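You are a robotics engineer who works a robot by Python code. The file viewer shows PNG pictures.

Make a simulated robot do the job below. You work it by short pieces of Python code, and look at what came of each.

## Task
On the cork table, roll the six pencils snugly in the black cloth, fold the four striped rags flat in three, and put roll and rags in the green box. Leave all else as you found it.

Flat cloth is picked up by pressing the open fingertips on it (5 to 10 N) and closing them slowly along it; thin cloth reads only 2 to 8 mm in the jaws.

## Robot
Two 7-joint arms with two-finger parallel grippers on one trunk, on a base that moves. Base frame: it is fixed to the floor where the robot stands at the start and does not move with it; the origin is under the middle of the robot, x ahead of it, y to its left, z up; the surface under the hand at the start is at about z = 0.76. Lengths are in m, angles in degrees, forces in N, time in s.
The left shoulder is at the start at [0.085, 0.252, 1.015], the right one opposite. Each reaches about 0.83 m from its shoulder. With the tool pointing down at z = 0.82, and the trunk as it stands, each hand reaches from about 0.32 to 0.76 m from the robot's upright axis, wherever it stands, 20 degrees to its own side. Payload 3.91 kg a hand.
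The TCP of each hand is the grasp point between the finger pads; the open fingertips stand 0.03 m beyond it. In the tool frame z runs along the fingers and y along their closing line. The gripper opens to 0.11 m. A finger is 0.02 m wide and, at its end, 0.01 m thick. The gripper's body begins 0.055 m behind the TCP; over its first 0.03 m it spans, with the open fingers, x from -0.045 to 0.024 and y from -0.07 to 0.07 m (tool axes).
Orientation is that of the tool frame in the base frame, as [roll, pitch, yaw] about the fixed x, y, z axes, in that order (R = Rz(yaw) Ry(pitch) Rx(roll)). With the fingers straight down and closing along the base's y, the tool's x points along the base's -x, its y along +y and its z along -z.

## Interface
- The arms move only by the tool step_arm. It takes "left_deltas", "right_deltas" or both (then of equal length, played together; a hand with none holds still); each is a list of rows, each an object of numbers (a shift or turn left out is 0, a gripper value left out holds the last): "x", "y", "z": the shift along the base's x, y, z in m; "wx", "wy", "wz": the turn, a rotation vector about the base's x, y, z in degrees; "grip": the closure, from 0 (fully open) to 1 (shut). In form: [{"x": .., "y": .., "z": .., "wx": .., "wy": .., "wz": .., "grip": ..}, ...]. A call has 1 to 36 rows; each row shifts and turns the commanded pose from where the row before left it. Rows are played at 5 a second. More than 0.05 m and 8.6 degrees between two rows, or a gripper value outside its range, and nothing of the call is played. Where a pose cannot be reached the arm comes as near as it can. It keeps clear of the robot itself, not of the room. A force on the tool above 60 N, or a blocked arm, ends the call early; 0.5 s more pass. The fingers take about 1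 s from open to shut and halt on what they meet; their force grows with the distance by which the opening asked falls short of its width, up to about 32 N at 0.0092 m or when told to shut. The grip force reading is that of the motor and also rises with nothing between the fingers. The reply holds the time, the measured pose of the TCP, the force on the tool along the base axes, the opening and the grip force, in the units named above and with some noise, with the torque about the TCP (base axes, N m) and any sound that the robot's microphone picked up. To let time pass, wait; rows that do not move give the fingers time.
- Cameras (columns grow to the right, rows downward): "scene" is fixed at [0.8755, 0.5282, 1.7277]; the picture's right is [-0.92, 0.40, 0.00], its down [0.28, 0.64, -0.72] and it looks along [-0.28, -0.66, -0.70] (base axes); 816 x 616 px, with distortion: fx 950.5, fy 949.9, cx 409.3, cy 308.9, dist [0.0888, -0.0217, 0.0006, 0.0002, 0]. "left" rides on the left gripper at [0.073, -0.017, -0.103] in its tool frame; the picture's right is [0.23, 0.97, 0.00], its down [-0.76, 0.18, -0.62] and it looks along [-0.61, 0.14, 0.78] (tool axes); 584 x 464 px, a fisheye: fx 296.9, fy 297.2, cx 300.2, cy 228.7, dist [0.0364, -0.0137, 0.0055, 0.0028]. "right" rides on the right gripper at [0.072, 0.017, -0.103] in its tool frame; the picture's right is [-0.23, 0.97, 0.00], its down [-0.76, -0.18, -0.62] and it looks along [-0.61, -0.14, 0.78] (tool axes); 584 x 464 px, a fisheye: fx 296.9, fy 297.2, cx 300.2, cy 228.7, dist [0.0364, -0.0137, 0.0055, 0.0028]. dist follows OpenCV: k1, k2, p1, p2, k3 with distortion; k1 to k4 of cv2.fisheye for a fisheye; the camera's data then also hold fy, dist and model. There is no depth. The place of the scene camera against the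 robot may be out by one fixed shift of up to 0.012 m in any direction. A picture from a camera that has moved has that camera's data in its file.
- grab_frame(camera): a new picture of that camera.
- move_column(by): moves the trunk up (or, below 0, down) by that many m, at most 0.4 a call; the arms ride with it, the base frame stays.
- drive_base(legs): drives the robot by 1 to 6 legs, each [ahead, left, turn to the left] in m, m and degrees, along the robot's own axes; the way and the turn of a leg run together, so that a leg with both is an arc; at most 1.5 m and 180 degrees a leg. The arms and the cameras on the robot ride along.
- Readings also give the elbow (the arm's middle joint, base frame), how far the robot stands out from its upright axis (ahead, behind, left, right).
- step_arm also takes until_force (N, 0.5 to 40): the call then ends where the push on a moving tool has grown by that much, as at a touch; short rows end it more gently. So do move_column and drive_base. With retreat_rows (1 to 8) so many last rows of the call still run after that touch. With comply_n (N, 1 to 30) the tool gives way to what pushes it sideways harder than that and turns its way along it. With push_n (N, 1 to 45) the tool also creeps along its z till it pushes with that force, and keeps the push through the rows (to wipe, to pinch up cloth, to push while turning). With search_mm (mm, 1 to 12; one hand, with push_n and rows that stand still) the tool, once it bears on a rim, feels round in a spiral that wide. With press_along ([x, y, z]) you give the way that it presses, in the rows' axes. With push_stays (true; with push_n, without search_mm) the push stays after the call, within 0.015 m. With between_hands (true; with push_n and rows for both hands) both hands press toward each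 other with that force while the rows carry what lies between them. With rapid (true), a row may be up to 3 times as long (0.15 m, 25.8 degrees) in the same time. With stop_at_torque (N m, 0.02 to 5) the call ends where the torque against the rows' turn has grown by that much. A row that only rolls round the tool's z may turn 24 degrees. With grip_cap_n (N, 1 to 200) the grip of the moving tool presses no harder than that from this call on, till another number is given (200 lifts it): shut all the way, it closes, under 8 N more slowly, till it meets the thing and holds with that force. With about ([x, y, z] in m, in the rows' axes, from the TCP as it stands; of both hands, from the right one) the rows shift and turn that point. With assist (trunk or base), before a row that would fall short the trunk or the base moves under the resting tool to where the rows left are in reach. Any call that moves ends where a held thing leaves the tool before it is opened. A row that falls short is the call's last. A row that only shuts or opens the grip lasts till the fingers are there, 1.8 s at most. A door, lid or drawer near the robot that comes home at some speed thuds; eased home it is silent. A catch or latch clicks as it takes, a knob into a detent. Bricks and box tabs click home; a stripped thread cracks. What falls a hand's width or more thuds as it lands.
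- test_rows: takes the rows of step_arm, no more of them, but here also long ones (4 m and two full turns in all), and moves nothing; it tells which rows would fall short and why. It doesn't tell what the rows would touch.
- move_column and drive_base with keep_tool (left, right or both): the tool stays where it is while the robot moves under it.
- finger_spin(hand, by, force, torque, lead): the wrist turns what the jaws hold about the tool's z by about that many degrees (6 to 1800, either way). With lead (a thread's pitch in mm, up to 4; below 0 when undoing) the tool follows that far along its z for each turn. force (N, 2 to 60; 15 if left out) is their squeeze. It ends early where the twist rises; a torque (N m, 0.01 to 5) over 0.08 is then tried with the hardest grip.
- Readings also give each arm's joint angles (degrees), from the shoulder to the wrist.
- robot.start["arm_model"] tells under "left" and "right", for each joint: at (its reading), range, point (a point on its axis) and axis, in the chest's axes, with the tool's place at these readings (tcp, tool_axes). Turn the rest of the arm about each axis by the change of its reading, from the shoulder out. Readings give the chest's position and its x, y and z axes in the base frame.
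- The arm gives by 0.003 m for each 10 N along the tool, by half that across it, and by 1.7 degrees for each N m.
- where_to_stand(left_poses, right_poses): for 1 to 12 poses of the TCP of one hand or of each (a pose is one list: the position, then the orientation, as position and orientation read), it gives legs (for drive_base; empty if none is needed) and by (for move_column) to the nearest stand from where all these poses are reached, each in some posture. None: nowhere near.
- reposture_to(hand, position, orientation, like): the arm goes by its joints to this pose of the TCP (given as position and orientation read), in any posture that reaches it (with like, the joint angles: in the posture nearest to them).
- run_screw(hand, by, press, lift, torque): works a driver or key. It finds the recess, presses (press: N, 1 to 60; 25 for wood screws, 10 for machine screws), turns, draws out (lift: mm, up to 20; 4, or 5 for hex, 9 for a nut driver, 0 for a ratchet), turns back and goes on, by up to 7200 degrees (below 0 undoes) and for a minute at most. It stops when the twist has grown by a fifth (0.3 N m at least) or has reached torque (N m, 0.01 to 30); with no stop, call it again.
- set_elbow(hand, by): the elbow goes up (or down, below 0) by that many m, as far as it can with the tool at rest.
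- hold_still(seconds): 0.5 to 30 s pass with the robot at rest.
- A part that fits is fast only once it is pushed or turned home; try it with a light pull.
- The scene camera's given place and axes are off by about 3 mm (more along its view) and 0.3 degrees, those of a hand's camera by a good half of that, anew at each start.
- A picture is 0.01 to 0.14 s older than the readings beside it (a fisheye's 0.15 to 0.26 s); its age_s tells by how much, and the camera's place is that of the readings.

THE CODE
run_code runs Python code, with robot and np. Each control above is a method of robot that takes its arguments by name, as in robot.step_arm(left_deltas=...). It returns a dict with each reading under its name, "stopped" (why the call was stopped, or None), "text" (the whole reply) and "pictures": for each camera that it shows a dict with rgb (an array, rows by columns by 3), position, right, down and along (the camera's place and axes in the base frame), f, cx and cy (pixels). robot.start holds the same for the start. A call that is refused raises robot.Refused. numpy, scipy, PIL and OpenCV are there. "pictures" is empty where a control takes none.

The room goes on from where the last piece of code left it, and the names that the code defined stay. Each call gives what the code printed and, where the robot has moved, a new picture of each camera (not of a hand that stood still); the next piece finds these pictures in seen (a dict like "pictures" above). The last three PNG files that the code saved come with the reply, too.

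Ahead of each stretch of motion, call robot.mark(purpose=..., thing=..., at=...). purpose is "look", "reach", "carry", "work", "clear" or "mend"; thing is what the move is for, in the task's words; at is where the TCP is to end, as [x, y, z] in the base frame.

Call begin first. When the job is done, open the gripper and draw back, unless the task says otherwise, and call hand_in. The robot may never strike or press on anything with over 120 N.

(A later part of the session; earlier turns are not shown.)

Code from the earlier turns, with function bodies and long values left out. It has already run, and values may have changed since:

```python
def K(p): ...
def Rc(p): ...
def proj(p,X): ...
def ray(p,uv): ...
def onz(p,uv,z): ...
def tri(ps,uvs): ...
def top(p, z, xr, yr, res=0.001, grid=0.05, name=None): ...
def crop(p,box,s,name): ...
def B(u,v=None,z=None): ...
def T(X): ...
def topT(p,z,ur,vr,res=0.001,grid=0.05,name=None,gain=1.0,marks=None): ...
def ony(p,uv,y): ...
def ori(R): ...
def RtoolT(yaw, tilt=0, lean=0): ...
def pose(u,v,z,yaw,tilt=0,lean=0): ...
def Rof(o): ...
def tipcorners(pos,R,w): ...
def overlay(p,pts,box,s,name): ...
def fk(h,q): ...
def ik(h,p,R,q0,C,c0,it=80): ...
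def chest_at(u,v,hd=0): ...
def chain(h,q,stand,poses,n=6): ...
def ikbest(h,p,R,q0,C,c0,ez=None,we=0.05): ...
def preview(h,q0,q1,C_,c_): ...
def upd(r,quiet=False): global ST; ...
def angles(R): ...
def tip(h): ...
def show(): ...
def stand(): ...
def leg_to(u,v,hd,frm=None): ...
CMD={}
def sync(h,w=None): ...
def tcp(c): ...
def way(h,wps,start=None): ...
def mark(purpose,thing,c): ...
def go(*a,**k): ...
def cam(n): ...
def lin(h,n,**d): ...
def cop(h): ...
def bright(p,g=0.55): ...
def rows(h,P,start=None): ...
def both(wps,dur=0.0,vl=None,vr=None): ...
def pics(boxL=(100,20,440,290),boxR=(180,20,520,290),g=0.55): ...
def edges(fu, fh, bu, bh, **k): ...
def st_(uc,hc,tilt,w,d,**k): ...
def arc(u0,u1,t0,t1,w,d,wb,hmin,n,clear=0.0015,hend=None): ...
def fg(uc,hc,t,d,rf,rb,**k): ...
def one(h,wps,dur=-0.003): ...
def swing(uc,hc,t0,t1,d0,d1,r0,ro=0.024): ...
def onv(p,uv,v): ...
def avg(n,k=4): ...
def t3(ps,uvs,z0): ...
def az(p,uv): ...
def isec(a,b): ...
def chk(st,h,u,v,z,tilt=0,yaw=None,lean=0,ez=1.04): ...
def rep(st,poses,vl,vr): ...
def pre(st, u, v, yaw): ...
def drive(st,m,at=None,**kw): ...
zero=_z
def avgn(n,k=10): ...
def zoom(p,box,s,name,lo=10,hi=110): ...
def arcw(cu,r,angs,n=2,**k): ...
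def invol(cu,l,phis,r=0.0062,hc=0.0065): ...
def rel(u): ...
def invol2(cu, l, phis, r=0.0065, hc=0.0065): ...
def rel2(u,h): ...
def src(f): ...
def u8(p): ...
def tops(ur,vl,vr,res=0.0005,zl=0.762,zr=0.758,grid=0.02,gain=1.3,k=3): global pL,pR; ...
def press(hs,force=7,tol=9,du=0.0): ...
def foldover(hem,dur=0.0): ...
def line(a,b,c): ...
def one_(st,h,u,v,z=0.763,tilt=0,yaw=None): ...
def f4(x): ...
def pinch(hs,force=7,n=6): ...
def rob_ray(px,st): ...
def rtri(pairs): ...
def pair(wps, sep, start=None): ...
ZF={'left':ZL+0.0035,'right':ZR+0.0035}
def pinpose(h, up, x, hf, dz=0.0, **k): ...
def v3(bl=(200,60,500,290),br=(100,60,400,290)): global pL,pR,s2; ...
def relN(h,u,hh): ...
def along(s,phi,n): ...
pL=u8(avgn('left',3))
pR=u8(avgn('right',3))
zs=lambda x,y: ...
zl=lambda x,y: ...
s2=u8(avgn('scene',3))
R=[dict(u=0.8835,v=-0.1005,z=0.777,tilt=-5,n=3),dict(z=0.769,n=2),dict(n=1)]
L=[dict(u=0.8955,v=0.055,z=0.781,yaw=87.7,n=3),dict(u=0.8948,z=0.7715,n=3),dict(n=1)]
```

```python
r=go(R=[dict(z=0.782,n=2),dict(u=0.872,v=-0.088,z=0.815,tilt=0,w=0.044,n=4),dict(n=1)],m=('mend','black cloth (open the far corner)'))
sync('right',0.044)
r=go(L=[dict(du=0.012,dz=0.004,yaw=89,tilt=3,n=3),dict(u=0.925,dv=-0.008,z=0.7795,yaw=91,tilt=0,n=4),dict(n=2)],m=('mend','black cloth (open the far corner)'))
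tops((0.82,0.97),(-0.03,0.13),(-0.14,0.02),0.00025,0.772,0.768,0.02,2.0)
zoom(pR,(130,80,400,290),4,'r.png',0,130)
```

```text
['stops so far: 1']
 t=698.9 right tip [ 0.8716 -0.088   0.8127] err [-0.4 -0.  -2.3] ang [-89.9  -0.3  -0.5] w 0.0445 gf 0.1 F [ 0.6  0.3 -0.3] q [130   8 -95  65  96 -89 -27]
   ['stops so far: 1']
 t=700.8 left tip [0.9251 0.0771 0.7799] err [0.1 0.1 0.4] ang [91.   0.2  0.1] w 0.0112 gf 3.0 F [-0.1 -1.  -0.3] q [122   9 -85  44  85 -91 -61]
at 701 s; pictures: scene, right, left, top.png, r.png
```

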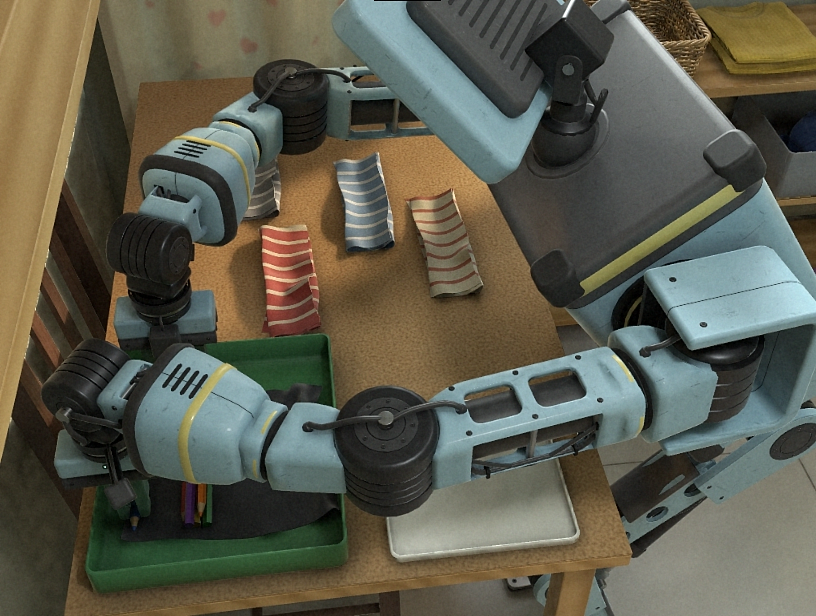

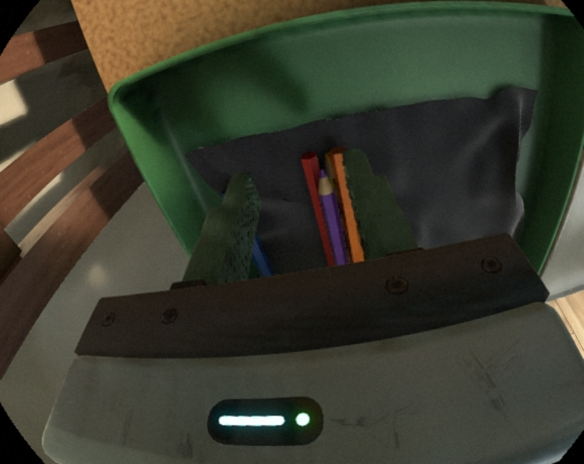

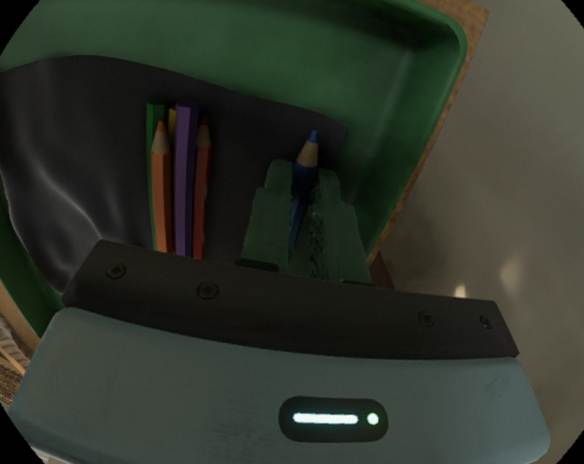

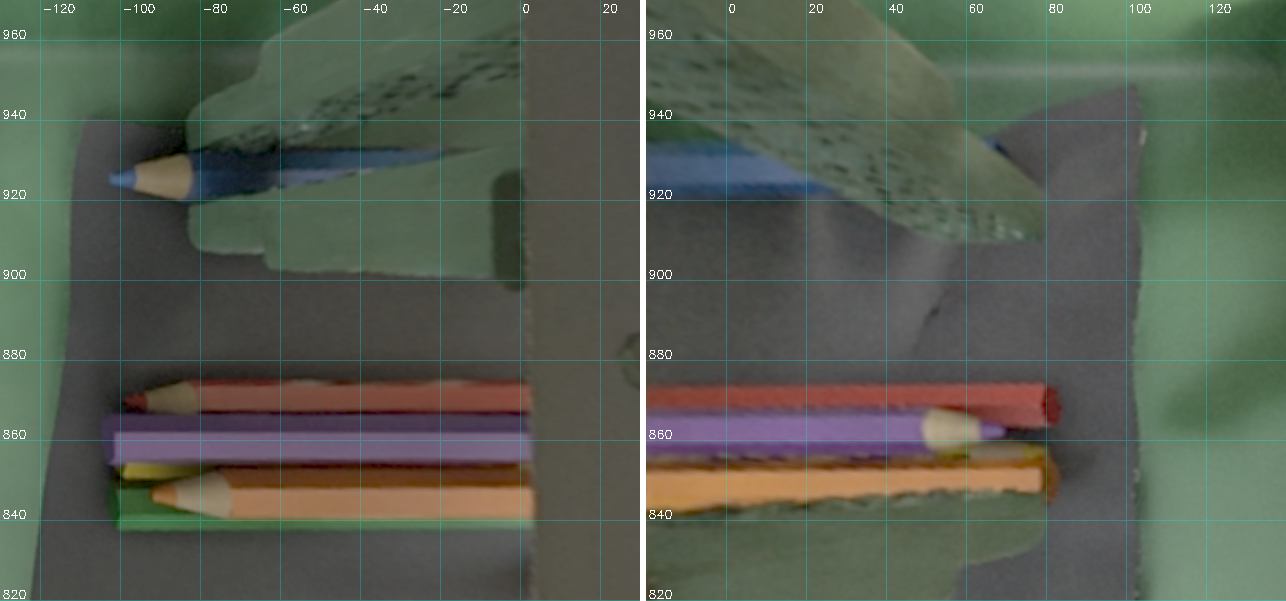

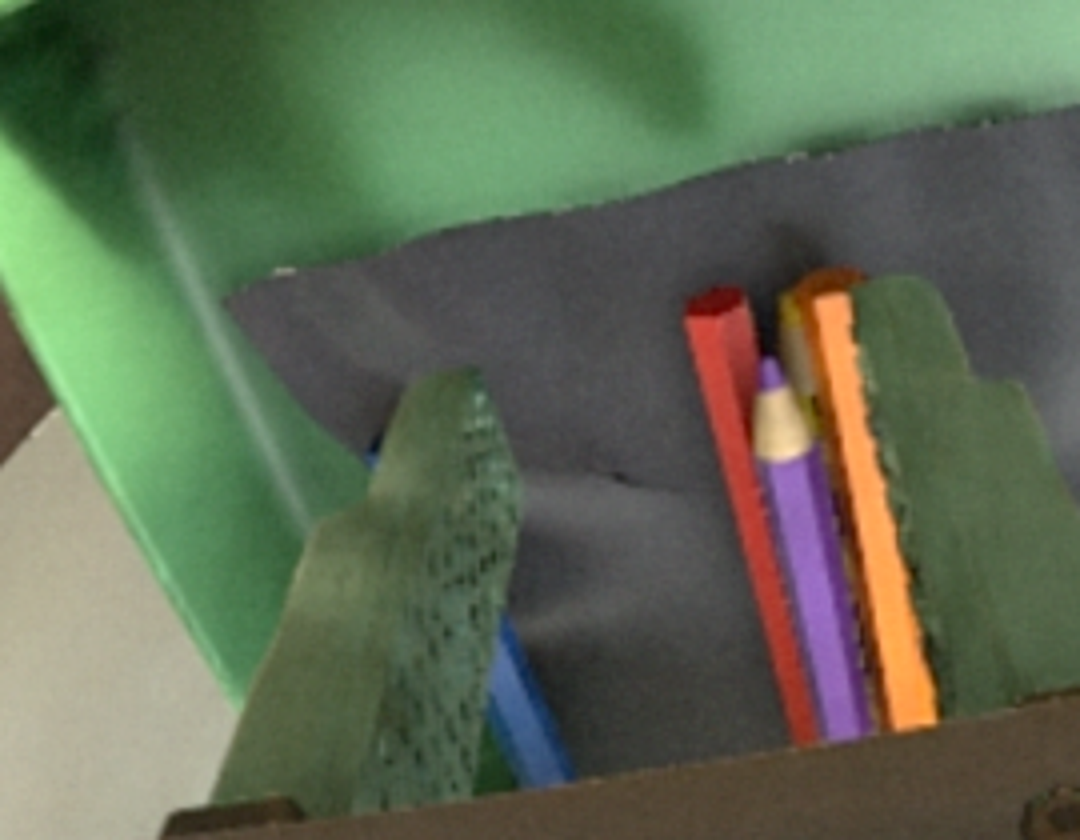

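```python
L=[dict(u=0.905,z=0.798,yaw=90.3,n=3),dict(u=0.868,v=0.071,z=0.802,yaw=89.8,n=4),dict(u=0.8574,v=0.070,z=0.797,n=3),dict(z=0.7935,n=2),dict(n=1)]
R=[dict(z=0.826,u=0.878,n=3),dict(u=0.895,v=-0.075,z=0.826,n=6)]
r=go(L=L,R=R,m=('mend','blue pencil'))
tops((0.82,0.97),(-0.03,0.13),(-0.14,0.02),0.00025,0.790,0.786,0.02,2.0)
zoom(pR,(230,80,450,290),4,'r.png',0,130)
s2=u8(avgn('scene',3)); zoom(s2,(110,460,260,560),8,'s.png',0,160)
```

```text
['stops so far: 1']
 t=703.5 left tip [0.8581 0.0703 0.7934] err [ 0.7  0.3 -0.1] ang [89.5 -0.   0.1] w 0.0112 gf 2.6 F [-0.2 -0.9 -0.5] q [122  22 -84  74  86 -93 -46]
 t=703.5 right tip [ 0.8953 -0.0751  0.8255] err [ 0.3 -0.1 -0.5] ang [-89.9  -0.4  -0.5] w 0.0445 gf 0.2 F [0.  0.3 0.1] q [130   3 -94  53  96 -90 -33]
at 704 s; pictures: scene, right, left, top.png, r.png, s.png
```

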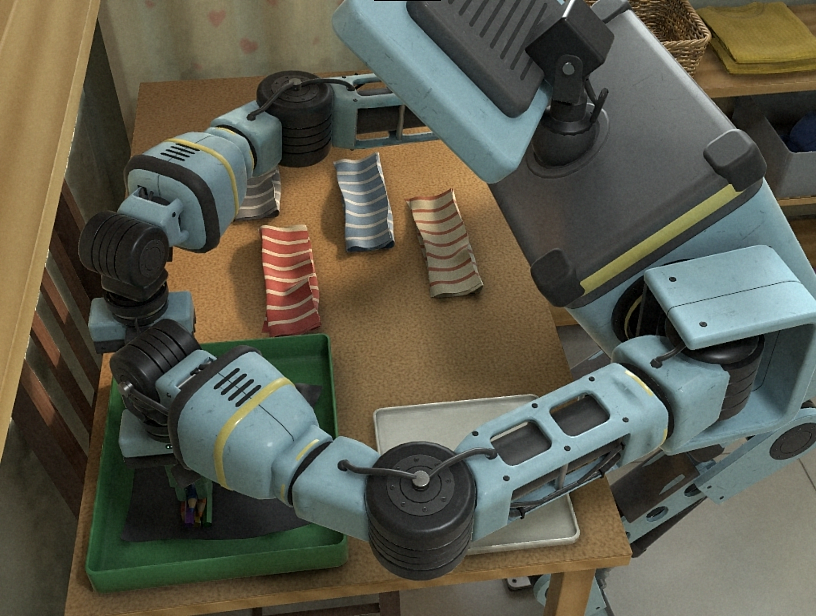

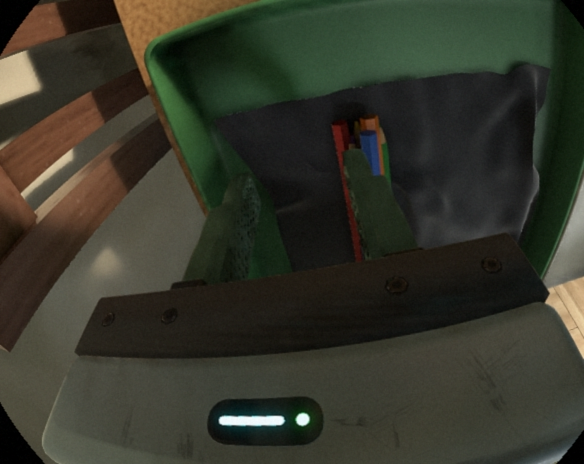

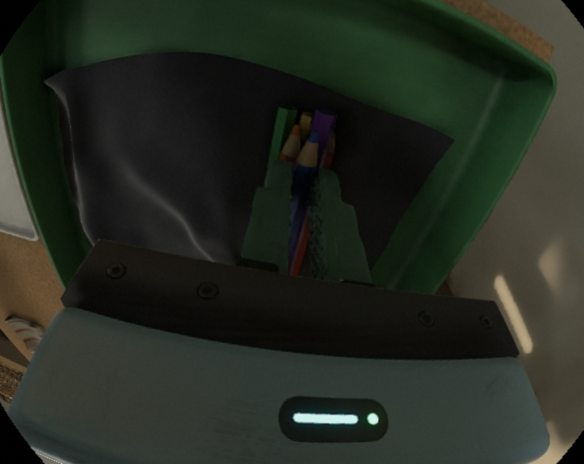

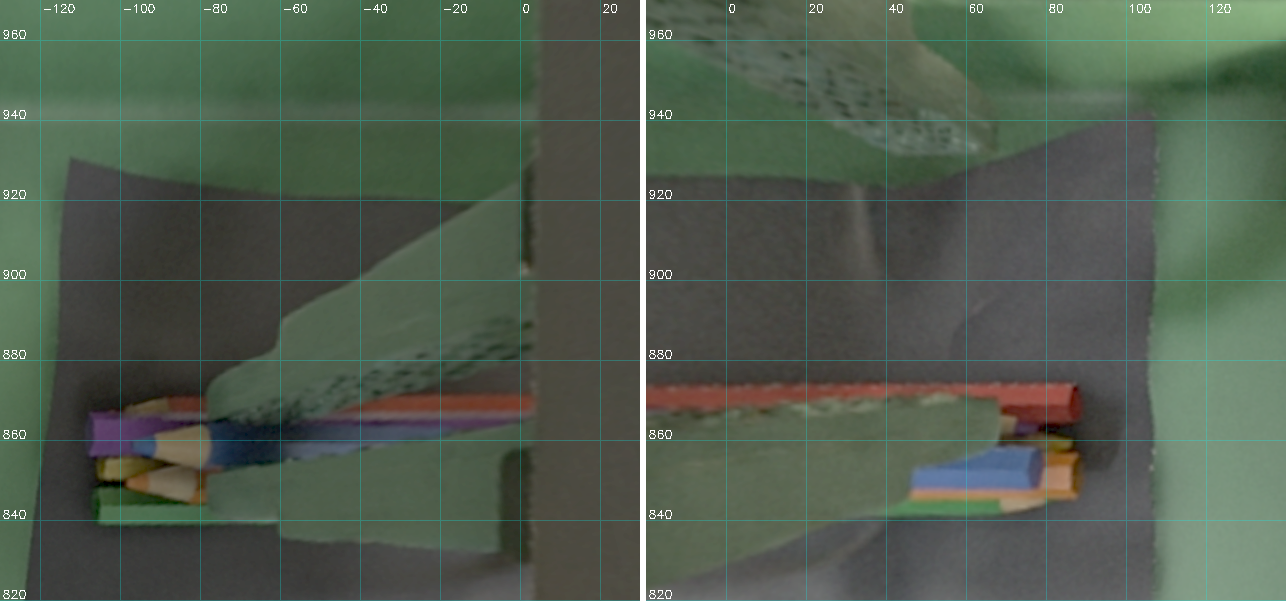

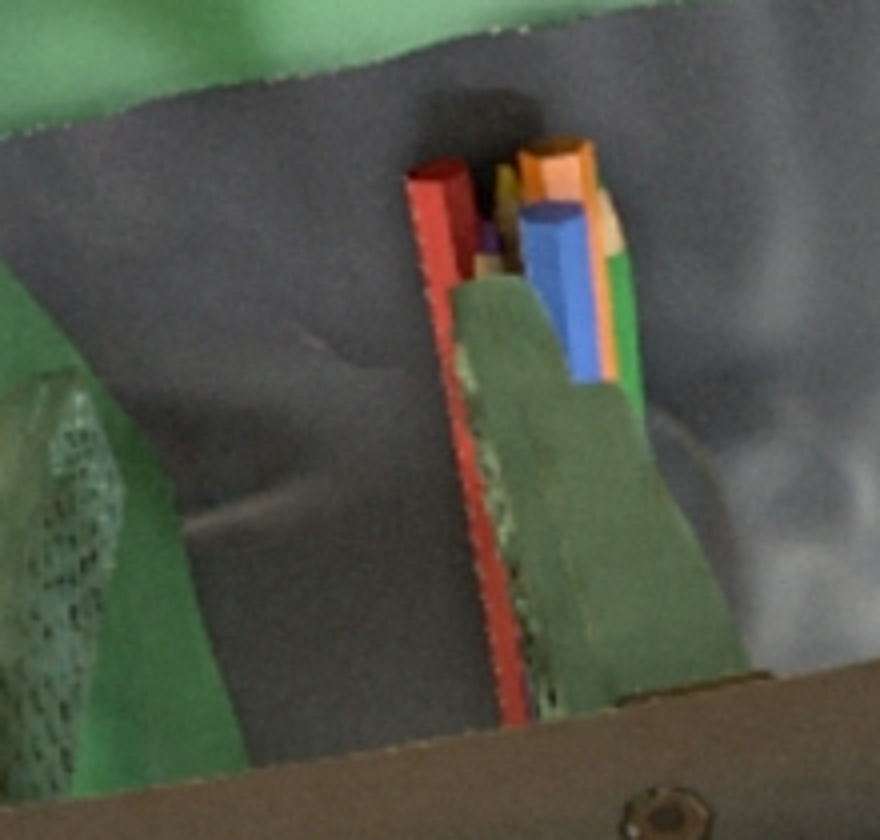

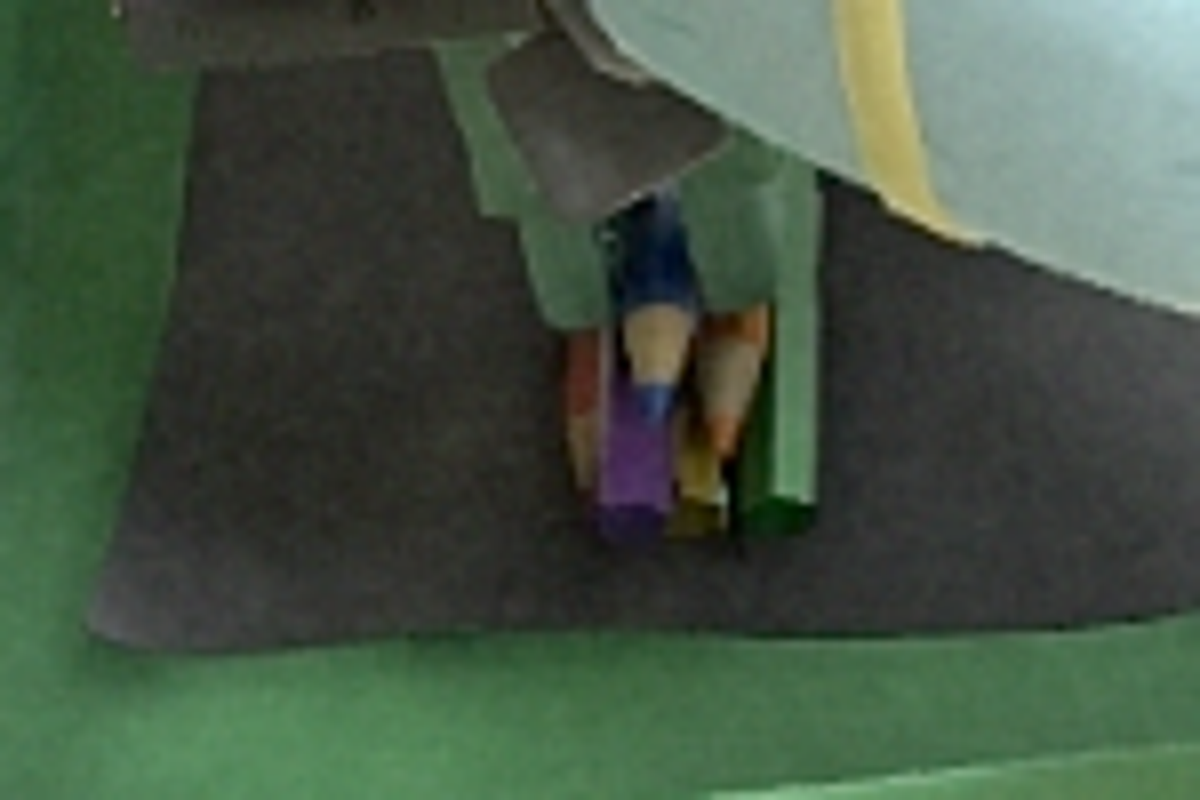

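```python
r=go(L=[dict(du=-0.0005,dyaw=1.3,dv=-0.002,z=0.7928,n=3),dict(n=1),dict(w=0.0165,n=1),dict(n=2),dict(z=0.803,w=0.018,n=2),dict(u=0.882,z=0.812,yaw=90,tilt=4,w=0.012,n=4),dict(n=1)],m=('mend','blue pencil'))
tops((0.78,0.97),(-0.03,0.13),(-0.14,0.02),0.00027,0.768,0.764,0.02,2.0)
s2=u8(avgn('scene',3)); zoom(s2,(110,460,260,560),8,'s.png',0,160)
import linecache
ks=sorted([k for k in linecache.cache if k.startswith('code')],key=lambda k:int(k[4:]))
print(len(ks),ks[:3],ks[-3:])
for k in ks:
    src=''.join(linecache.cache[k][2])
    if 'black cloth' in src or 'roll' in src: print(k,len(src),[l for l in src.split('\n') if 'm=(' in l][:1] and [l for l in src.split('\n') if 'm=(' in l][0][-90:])
```

```text
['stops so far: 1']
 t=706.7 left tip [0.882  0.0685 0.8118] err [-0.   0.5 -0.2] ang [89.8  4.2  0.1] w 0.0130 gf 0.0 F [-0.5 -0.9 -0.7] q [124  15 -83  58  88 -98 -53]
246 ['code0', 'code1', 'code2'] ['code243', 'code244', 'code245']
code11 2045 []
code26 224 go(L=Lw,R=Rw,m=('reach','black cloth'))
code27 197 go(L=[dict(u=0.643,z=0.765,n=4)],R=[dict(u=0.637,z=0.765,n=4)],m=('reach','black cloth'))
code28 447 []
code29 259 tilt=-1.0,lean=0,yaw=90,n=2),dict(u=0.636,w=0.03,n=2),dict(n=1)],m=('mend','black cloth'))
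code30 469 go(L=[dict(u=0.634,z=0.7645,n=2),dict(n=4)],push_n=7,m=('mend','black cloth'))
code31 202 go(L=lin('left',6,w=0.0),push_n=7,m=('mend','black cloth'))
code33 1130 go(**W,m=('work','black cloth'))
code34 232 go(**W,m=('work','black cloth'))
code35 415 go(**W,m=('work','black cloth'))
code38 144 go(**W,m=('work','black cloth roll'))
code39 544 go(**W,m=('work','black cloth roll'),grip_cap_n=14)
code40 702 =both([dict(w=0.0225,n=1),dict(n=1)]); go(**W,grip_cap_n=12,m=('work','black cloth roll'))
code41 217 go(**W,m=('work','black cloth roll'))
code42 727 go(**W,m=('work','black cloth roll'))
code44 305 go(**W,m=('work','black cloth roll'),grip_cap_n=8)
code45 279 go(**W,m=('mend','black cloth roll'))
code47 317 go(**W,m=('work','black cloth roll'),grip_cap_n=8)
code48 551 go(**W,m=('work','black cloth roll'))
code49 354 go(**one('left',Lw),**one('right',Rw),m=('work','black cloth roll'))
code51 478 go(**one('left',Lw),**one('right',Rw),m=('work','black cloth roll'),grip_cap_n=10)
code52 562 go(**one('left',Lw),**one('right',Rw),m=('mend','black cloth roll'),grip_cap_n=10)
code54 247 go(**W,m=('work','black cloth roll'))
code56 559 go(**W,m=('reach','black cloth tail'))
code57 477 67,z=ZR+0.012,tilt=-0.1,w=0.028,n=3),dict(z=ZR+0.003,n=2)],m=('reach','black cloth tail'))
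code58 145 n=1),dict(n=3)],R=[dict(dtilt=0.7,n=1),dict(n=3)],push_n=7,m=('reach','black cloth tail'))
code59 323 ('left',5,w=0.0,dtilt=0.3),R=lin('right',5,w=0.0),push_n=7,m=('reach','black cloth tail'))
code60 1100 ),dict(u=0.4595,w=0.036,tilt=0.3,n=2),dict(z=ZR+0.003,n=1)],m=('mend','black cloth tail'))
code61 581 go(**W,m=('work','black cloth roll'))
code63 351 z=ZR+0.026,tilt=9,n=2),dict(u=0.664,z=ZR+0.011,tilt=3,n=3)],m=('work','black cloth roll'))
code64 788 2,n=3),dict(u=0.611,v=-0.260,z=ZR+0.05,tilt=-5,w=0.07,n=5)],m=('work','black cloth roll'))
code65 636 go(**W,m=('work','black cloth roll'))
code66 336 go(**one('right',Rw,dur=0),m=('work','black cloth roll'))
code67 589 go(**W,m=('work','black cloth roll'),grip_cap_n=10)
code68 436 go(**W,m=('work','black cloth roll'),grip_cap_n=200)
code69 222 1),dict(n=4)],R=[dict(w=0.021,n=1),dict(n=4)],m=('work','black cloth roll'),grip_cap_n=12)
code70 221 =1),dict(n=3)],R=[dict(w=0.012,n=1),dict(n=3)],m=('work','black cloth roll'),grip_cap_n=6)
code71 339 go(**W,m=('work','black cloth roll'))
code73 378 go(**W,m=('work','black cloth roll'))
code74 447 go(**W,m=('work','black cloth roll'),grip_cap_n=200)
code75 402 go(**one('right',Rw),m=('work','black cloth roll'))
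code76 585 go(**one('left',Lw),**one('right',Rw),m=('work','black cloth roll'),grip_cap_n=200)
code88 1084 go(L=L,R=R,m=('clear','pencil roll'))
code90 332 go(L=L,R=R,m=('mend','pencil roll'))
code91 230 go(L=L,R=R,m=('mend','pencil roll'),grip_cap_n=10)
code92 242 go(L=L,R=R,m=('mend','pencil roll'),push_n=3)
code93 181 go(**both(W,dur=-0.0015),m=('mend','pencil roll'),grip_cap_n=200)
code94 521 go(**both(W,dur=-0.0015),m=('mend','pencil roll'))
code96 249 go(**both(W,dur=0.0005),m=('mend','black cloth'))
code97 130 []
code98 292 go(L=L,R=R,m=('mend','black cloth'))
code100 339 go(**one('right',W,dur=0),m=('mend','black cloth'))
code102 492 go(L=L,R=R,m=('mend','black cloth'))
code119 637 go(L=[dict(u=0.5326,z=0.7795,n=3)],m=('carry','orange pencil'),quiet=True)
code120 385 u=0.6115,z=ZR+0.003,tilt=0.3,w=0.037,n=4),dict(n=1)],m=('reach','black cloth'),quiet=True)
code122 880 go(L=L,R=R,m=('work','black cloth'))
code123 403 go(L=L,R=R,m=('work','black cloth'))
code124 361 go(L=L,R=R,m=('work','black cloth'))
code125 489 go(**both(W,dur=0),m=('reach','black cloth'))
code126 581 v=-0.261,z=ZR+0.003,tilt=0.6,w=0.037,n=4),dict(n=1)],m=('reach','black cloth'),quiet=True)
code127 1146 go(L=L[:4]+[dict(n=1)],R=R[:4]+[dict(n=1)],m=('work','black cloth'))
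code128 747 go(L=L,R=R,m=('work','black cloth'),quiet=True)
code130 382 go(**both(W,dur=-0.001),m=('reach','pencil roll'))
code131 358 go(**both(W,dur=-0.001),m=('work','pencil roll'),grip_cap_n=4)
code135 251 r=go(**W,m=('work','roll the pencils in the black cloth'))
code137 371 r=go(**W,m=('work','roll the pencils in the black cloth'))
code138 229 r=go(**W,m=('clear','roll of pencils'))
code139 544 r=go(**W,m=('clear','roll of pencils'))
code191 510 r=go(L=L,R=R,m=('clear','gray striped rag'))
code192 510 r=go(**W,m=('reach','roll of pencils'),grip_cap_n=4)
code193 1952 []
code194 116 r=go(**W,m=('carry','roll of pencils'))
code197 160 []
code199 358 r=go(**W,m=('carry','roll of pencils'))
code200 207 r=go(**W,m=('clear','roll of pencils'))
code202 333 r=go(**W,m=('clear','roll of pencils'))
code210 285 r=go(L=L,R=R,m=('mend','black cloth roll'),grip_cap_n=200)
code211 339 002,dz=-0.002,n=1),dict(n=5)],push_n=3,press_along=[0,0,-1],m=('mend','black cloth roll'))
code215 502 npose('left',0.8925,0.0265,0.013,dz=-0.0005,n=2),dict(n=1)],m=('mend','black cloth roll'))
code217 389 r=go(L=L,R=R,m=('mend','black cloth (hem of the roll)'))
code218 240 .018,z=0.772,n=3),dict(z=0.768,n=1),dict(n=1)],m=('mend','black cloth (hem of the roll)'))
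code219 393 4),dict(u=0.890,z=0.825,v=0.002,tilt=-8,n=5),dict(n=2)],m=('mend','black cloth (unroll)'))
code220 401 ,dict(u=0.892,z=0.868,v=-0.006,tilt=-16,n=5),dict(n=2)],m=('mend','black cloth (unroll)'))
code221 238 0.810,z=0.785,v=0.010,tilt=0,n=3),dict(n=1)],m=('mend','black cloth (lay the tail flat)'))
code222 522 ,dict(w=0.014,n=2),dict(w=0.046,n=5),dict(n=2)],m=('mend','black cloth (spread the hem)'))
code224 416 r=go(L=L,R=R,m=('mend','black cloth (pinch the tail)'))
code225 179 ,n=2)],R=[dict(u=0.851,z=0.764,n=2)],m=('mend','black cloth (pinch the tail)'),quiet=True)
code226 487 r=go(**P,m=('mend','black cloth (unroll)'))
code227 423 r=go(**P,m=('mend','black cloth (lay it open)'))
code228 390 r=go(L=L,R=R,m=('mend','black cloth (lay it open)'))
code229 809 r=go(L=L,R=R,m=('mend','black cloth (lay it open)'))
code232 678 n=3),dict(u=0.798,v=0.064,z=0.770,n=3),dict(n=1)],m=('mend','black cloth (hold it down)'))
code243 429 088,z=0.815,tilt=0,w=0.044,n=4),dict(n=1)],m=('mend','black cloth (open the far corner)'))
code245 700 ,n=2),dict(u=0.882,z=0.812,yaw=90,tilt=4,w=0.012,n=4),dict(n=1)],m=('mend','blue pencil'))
at 707 s; pictures: scene, left, top.png, s.png
```

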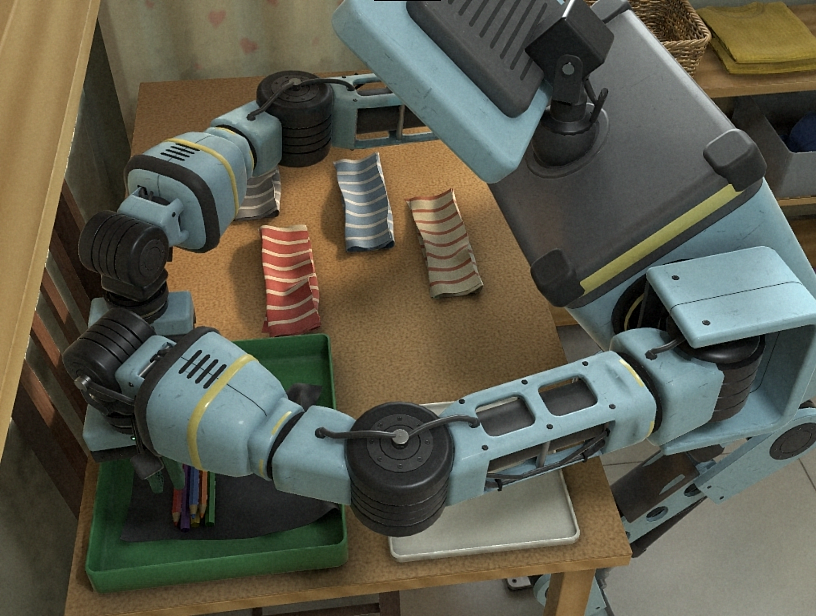

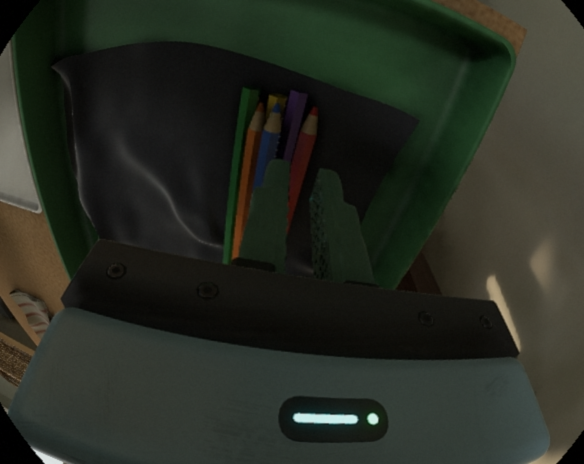

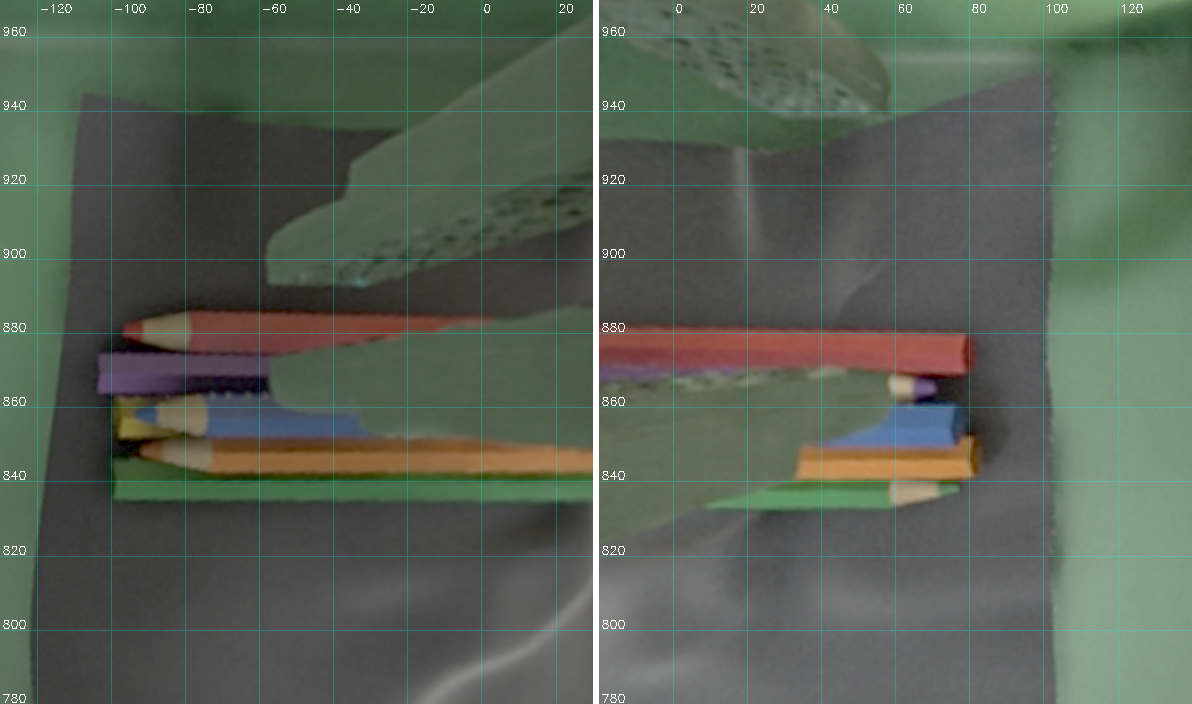

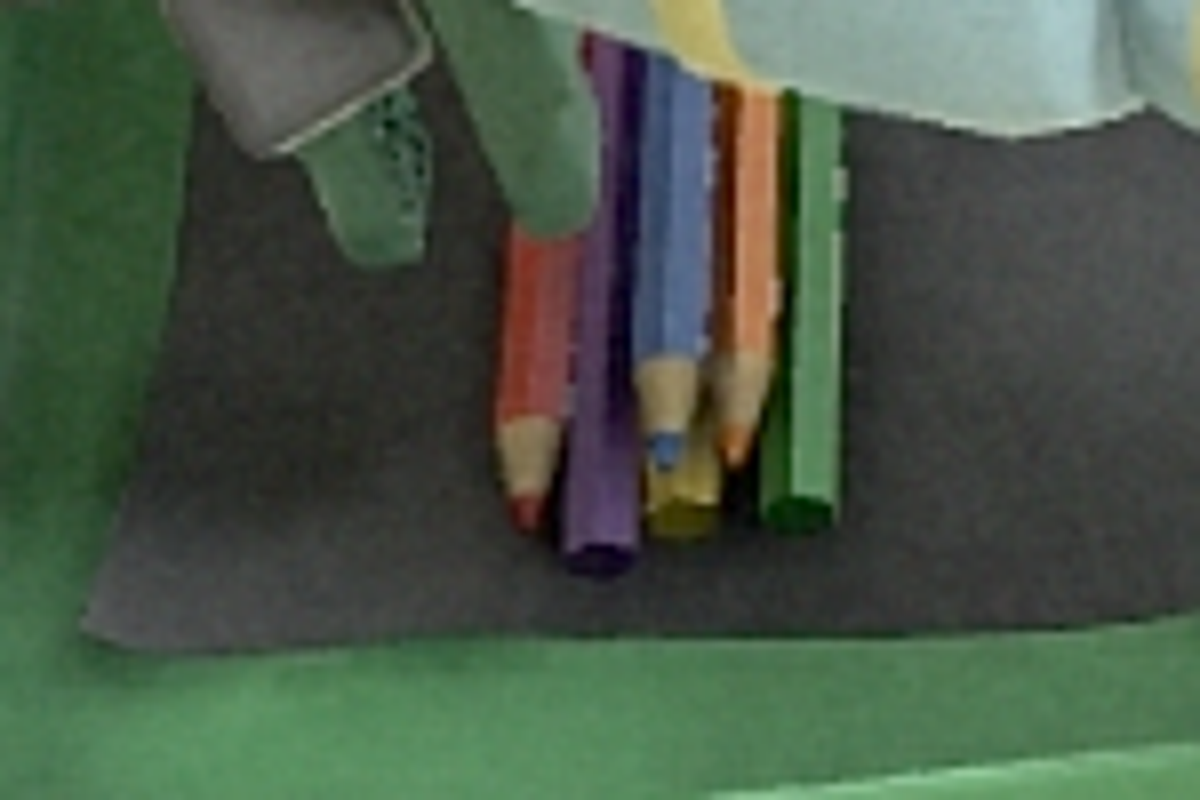

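```python
OFF={'left':-0.55,'right':-0.05}
def fpin(h,up,w,hn,dz=0.0,**k):
    # far finger's outer edge on the floor at up; near finger's outer edge hn above the floor
    x=w+0.020; t=np.arcsin(hn/x)
    return dict(u=up-x/2*np.cos(t),z=ZF[h]+dz+x/2*np.sin(t),tilt=np.degrees(t)+OFF[h],w=w,**k)
L=[dict(u=0.903,z=0.798,v=0.069,n=3),fpin('left',0.921,0.013,0.0025,dz=0.002,n=4),dict(n=1)]
R=[dict(u=0.900,z=0.800,v=-0.056,w=0.02,lean=0,n=3),fpin('right',0.917,0.013,0.0025,dz=0.002,v=-0.053,n=4),dict(n=1)]
go(L=L,R=R,test=True)
r=go(L=L,R=R,m=('mend','pencils (shift the pile on the cloth)'),grip_cap_n=200)
zero()
r=go(L=[dict(dz=-0.002,n=1),dict(n=3)],R=[dict(dz=-0.002,n=1),dict(n=3)],push_n=3)
tops((0.78,0.97),(-0.03,0.13),(-0.14,0.02),0.00027,0.772,0.768,0.02,2.0)
```

```text
every row is in reach
   ['stops so far: 1']
 t=708.3 left tip [0.9049 0.0694 0.7696] err [ 0.3  0.4 -0.5] ang [89.8  4.1  0.2] w 0.0130 gf 0.1 F [ 0.1 -0.9 -0.2] q [120  10 -84  47  85 -94 -60]
 t=708.3 right tip [ 0.9007 -0.0528  0.7664] err [ 0.1  0.2 -0.4] ang [-89.9   4.4   0.5] w 0.0133 gf 0.0 F [0.3 0.8 0.5] q [123  -7 -93  34  95 -90 -43]
   ['stops so far: 1']
 t=709.3 left tip [0.9053 0.0693 0.7681] err [0. 0. 0.] ang [89.8  3.7  0.1] w 0.0130 gf 0.0 F [-0.6 -0.6  3.3] q [120  10 -84  47  85 -94 -60]
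 t=709.3 right tip [ 0.9006 -0.0532  0.7661] err [0. 0. 0.] ang [-89.8   4.2   0.4] w 0.0133 gf 0.0 F [0.5 1.4 3.6] q [123  -6 -93  35  95 -89 -42]
at 710 s; pictures: scene, right, left, top.png
```

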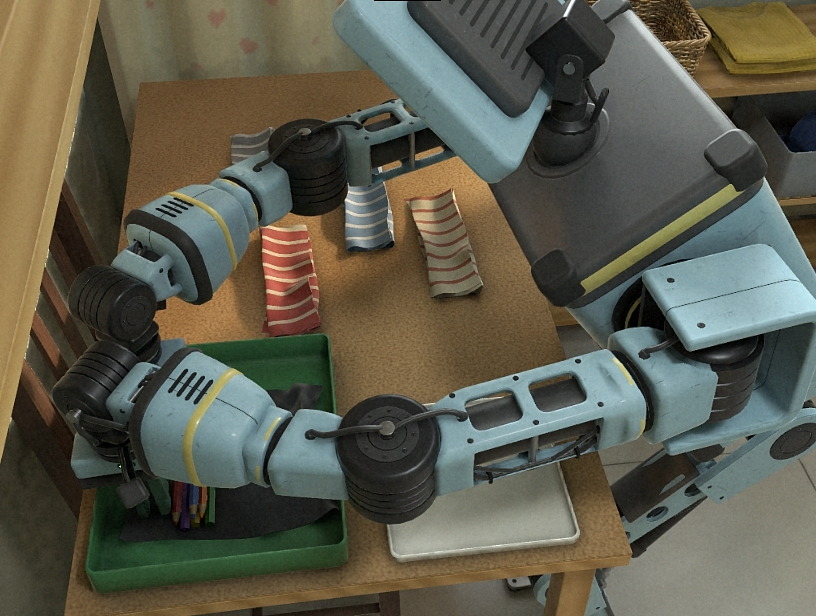

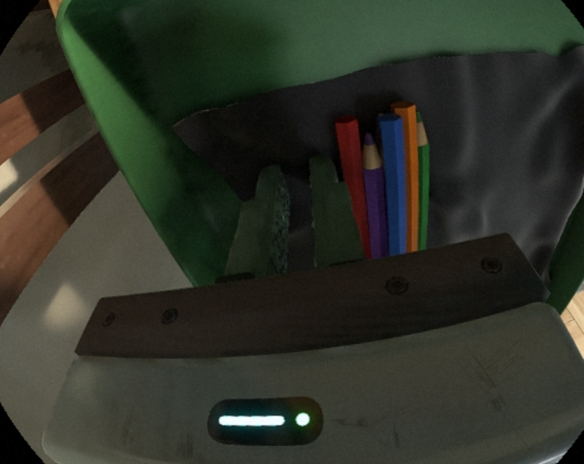

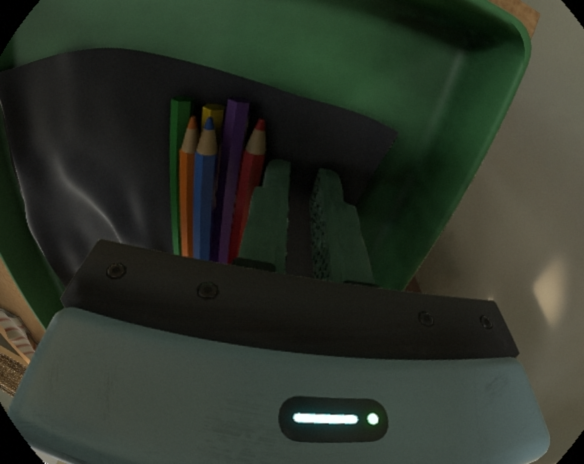

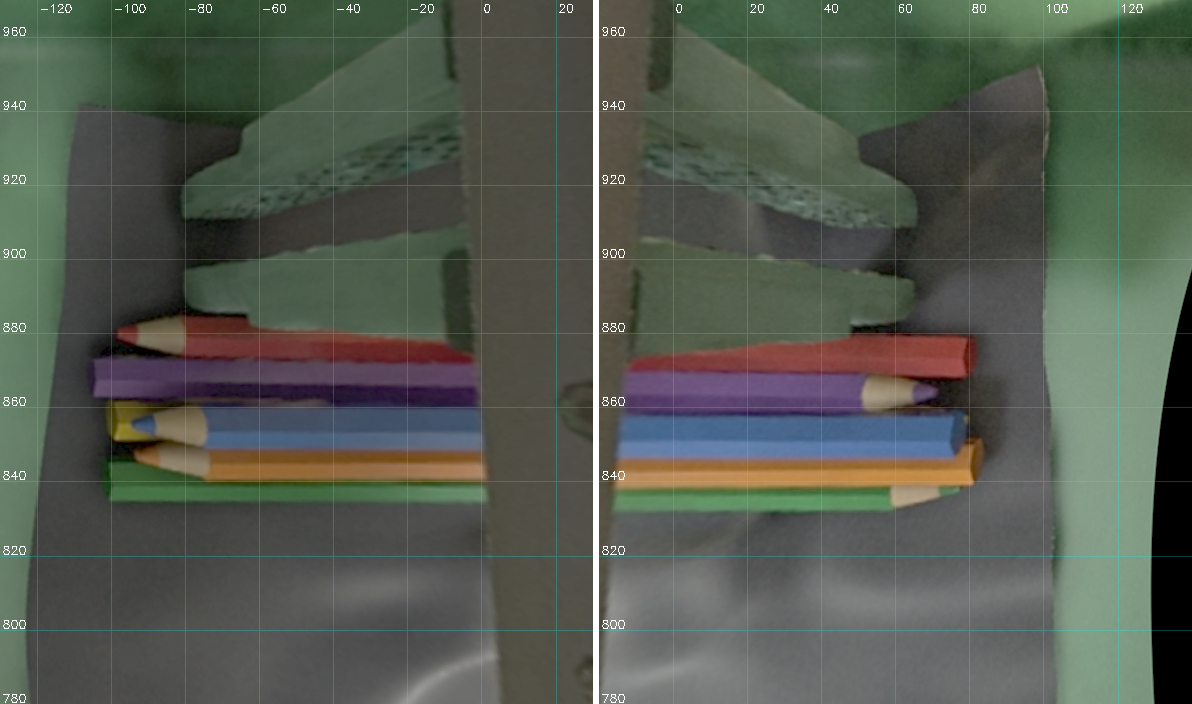

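```python
def pushw(h,up,ws,n):
    a=fpin(h,up,0.013,0.0025); c=CMD[h]; out=[]
    for w in ws:
        b=fpin(h,up,w,0.0025)
        out.append(dict(u=c[0]+b['u']-a['u'],z=c[2]+b['z']-a['z'],tilt=c[4]+b['tilt']-a['tilt'],w=w,n=n))
    return out+[dict(n=2)]
r=go(L=pushw('left',0.9215,(0.021,0.032,0.044,0.0535),3),R=pushw('right',0.917,(0.020,0.030,0.042,0.051),3),m=('mend','pencils (shift the pile on the cloth)'))
tops((0.76,0.97),(-0.03,0.13),(-0.14,0.02),0.00027,0.772,0.768,0.02,2.0)
s2=u8(avgn('scene',3)); zoom(s2,(130,460,280,560),8,'s.png',0,160)
```

```text
['stops so far: 1']
 t=712.6 left tip [0.8847 0.0687 0.7681] err [-0.3 -0.6  0. ] ang [89.9  1.3 -0.1] w 0.0546 gf 0.1 F [ 0.1 -0.6  3.3] q [119  16 -83  61  84 -93 -52]
 t=712.6 right tip [ 0.882  -0.0536  0.7657] err [ 0.5 -0.4 -0.4] ang [-89.8   2.1   0.2] w 0.0497 gf 0.1 F [0.6 0.5 2.5] q [124  -1 -93  50  93 -88 -33]
at 713 s; pictures: scene, right, left, top.png, s.png
```

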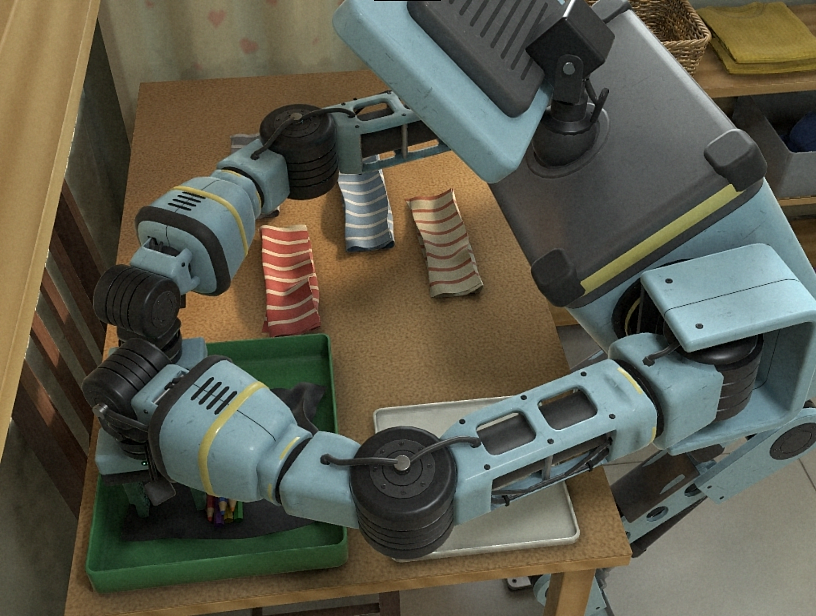

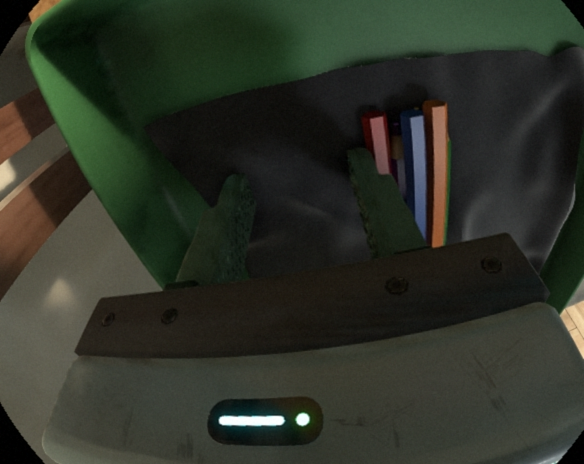

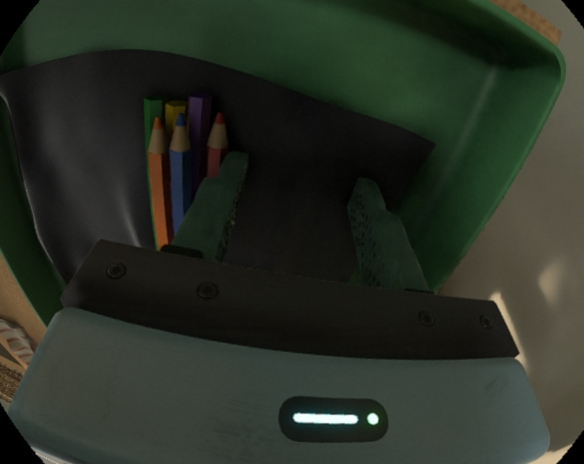

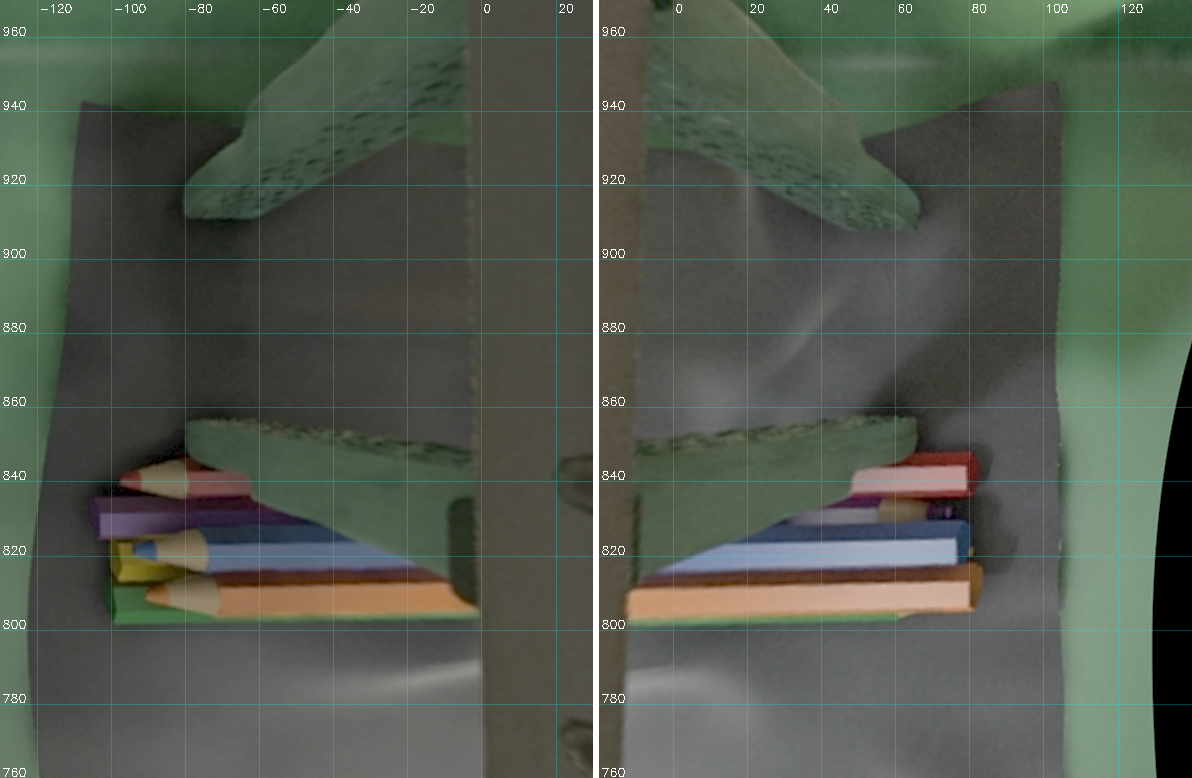

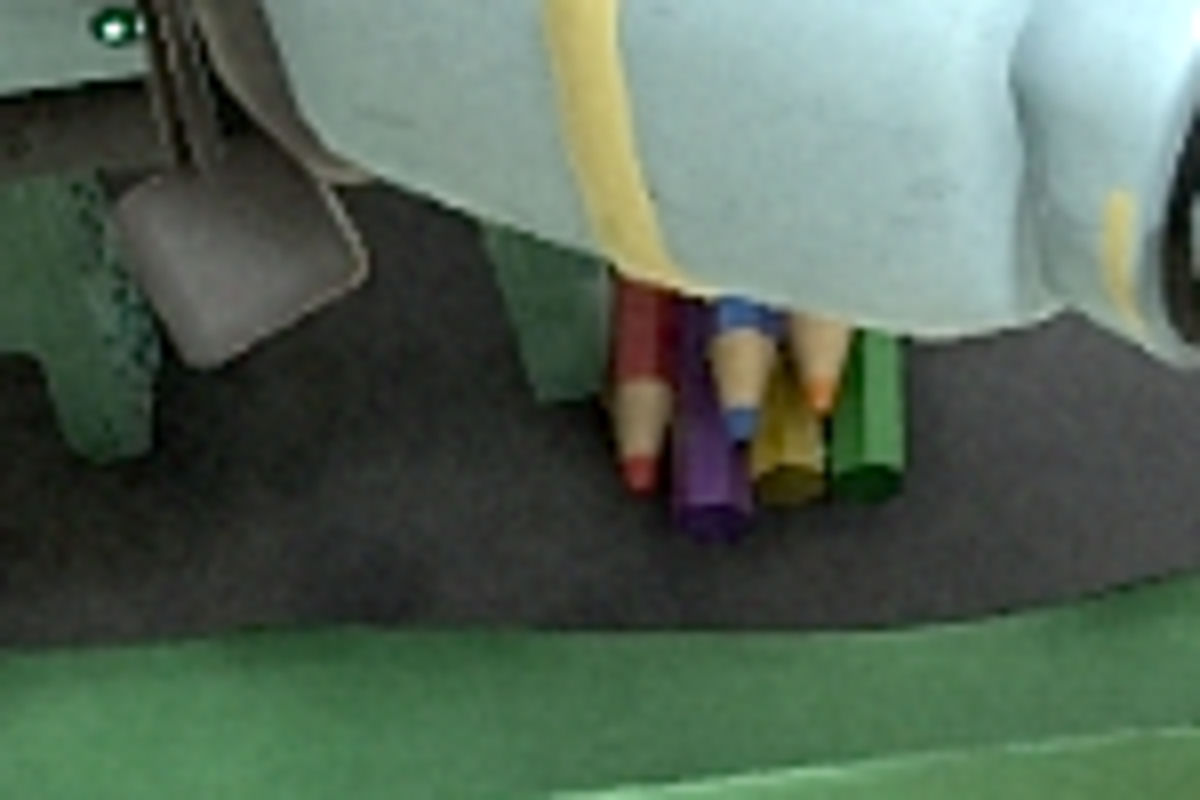

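```python
L=[dict(z=0.7735,du=0.003,n=2),dict(u=0.9135,z=0.7725,tilt=-0.5,w=0.037,n=4),dict(z=0.7695,n=2)]
R=[dict(z=0.771,du=0.003,n=2),dict(u=0.9085,z=0.770,tilt=-0.1,w=0.037,n=4),dict(z=0.7668,n=2)]
r=go(L=L,R=R,m=('mend','black cloth (far hem)'))
for h in CMD: sync(h,0.037)
tops((0.80,0.97),(-0.03,0.13),(-0.14,0.02),0.00027,0.767,0.764,0.02,2.0)
```

```text
['stops so far: 1']
 t=714.6 left tip [0.9133 0.069  0.7678] err [-0.2 -0.3 -1.7] ang [89.9 -0.4 -0. ] w 0.0372 gf 0.1 F [-0.2 -0.8 -0.5] q [120  12 -83  52  82 -91 -57]
 t=714.6 right tip [ 0.9091 -0.0534  0.7657] err [ 0.6 -0.2 -1.1] ang [-89.8   0.1   0.3] w 0.0364 gf 0.0 F [0.1 0.2 0.4] q [123  -4 -93  40  91 -87 -39]
at 715 s; pictures: scene, right, left, top.png
```

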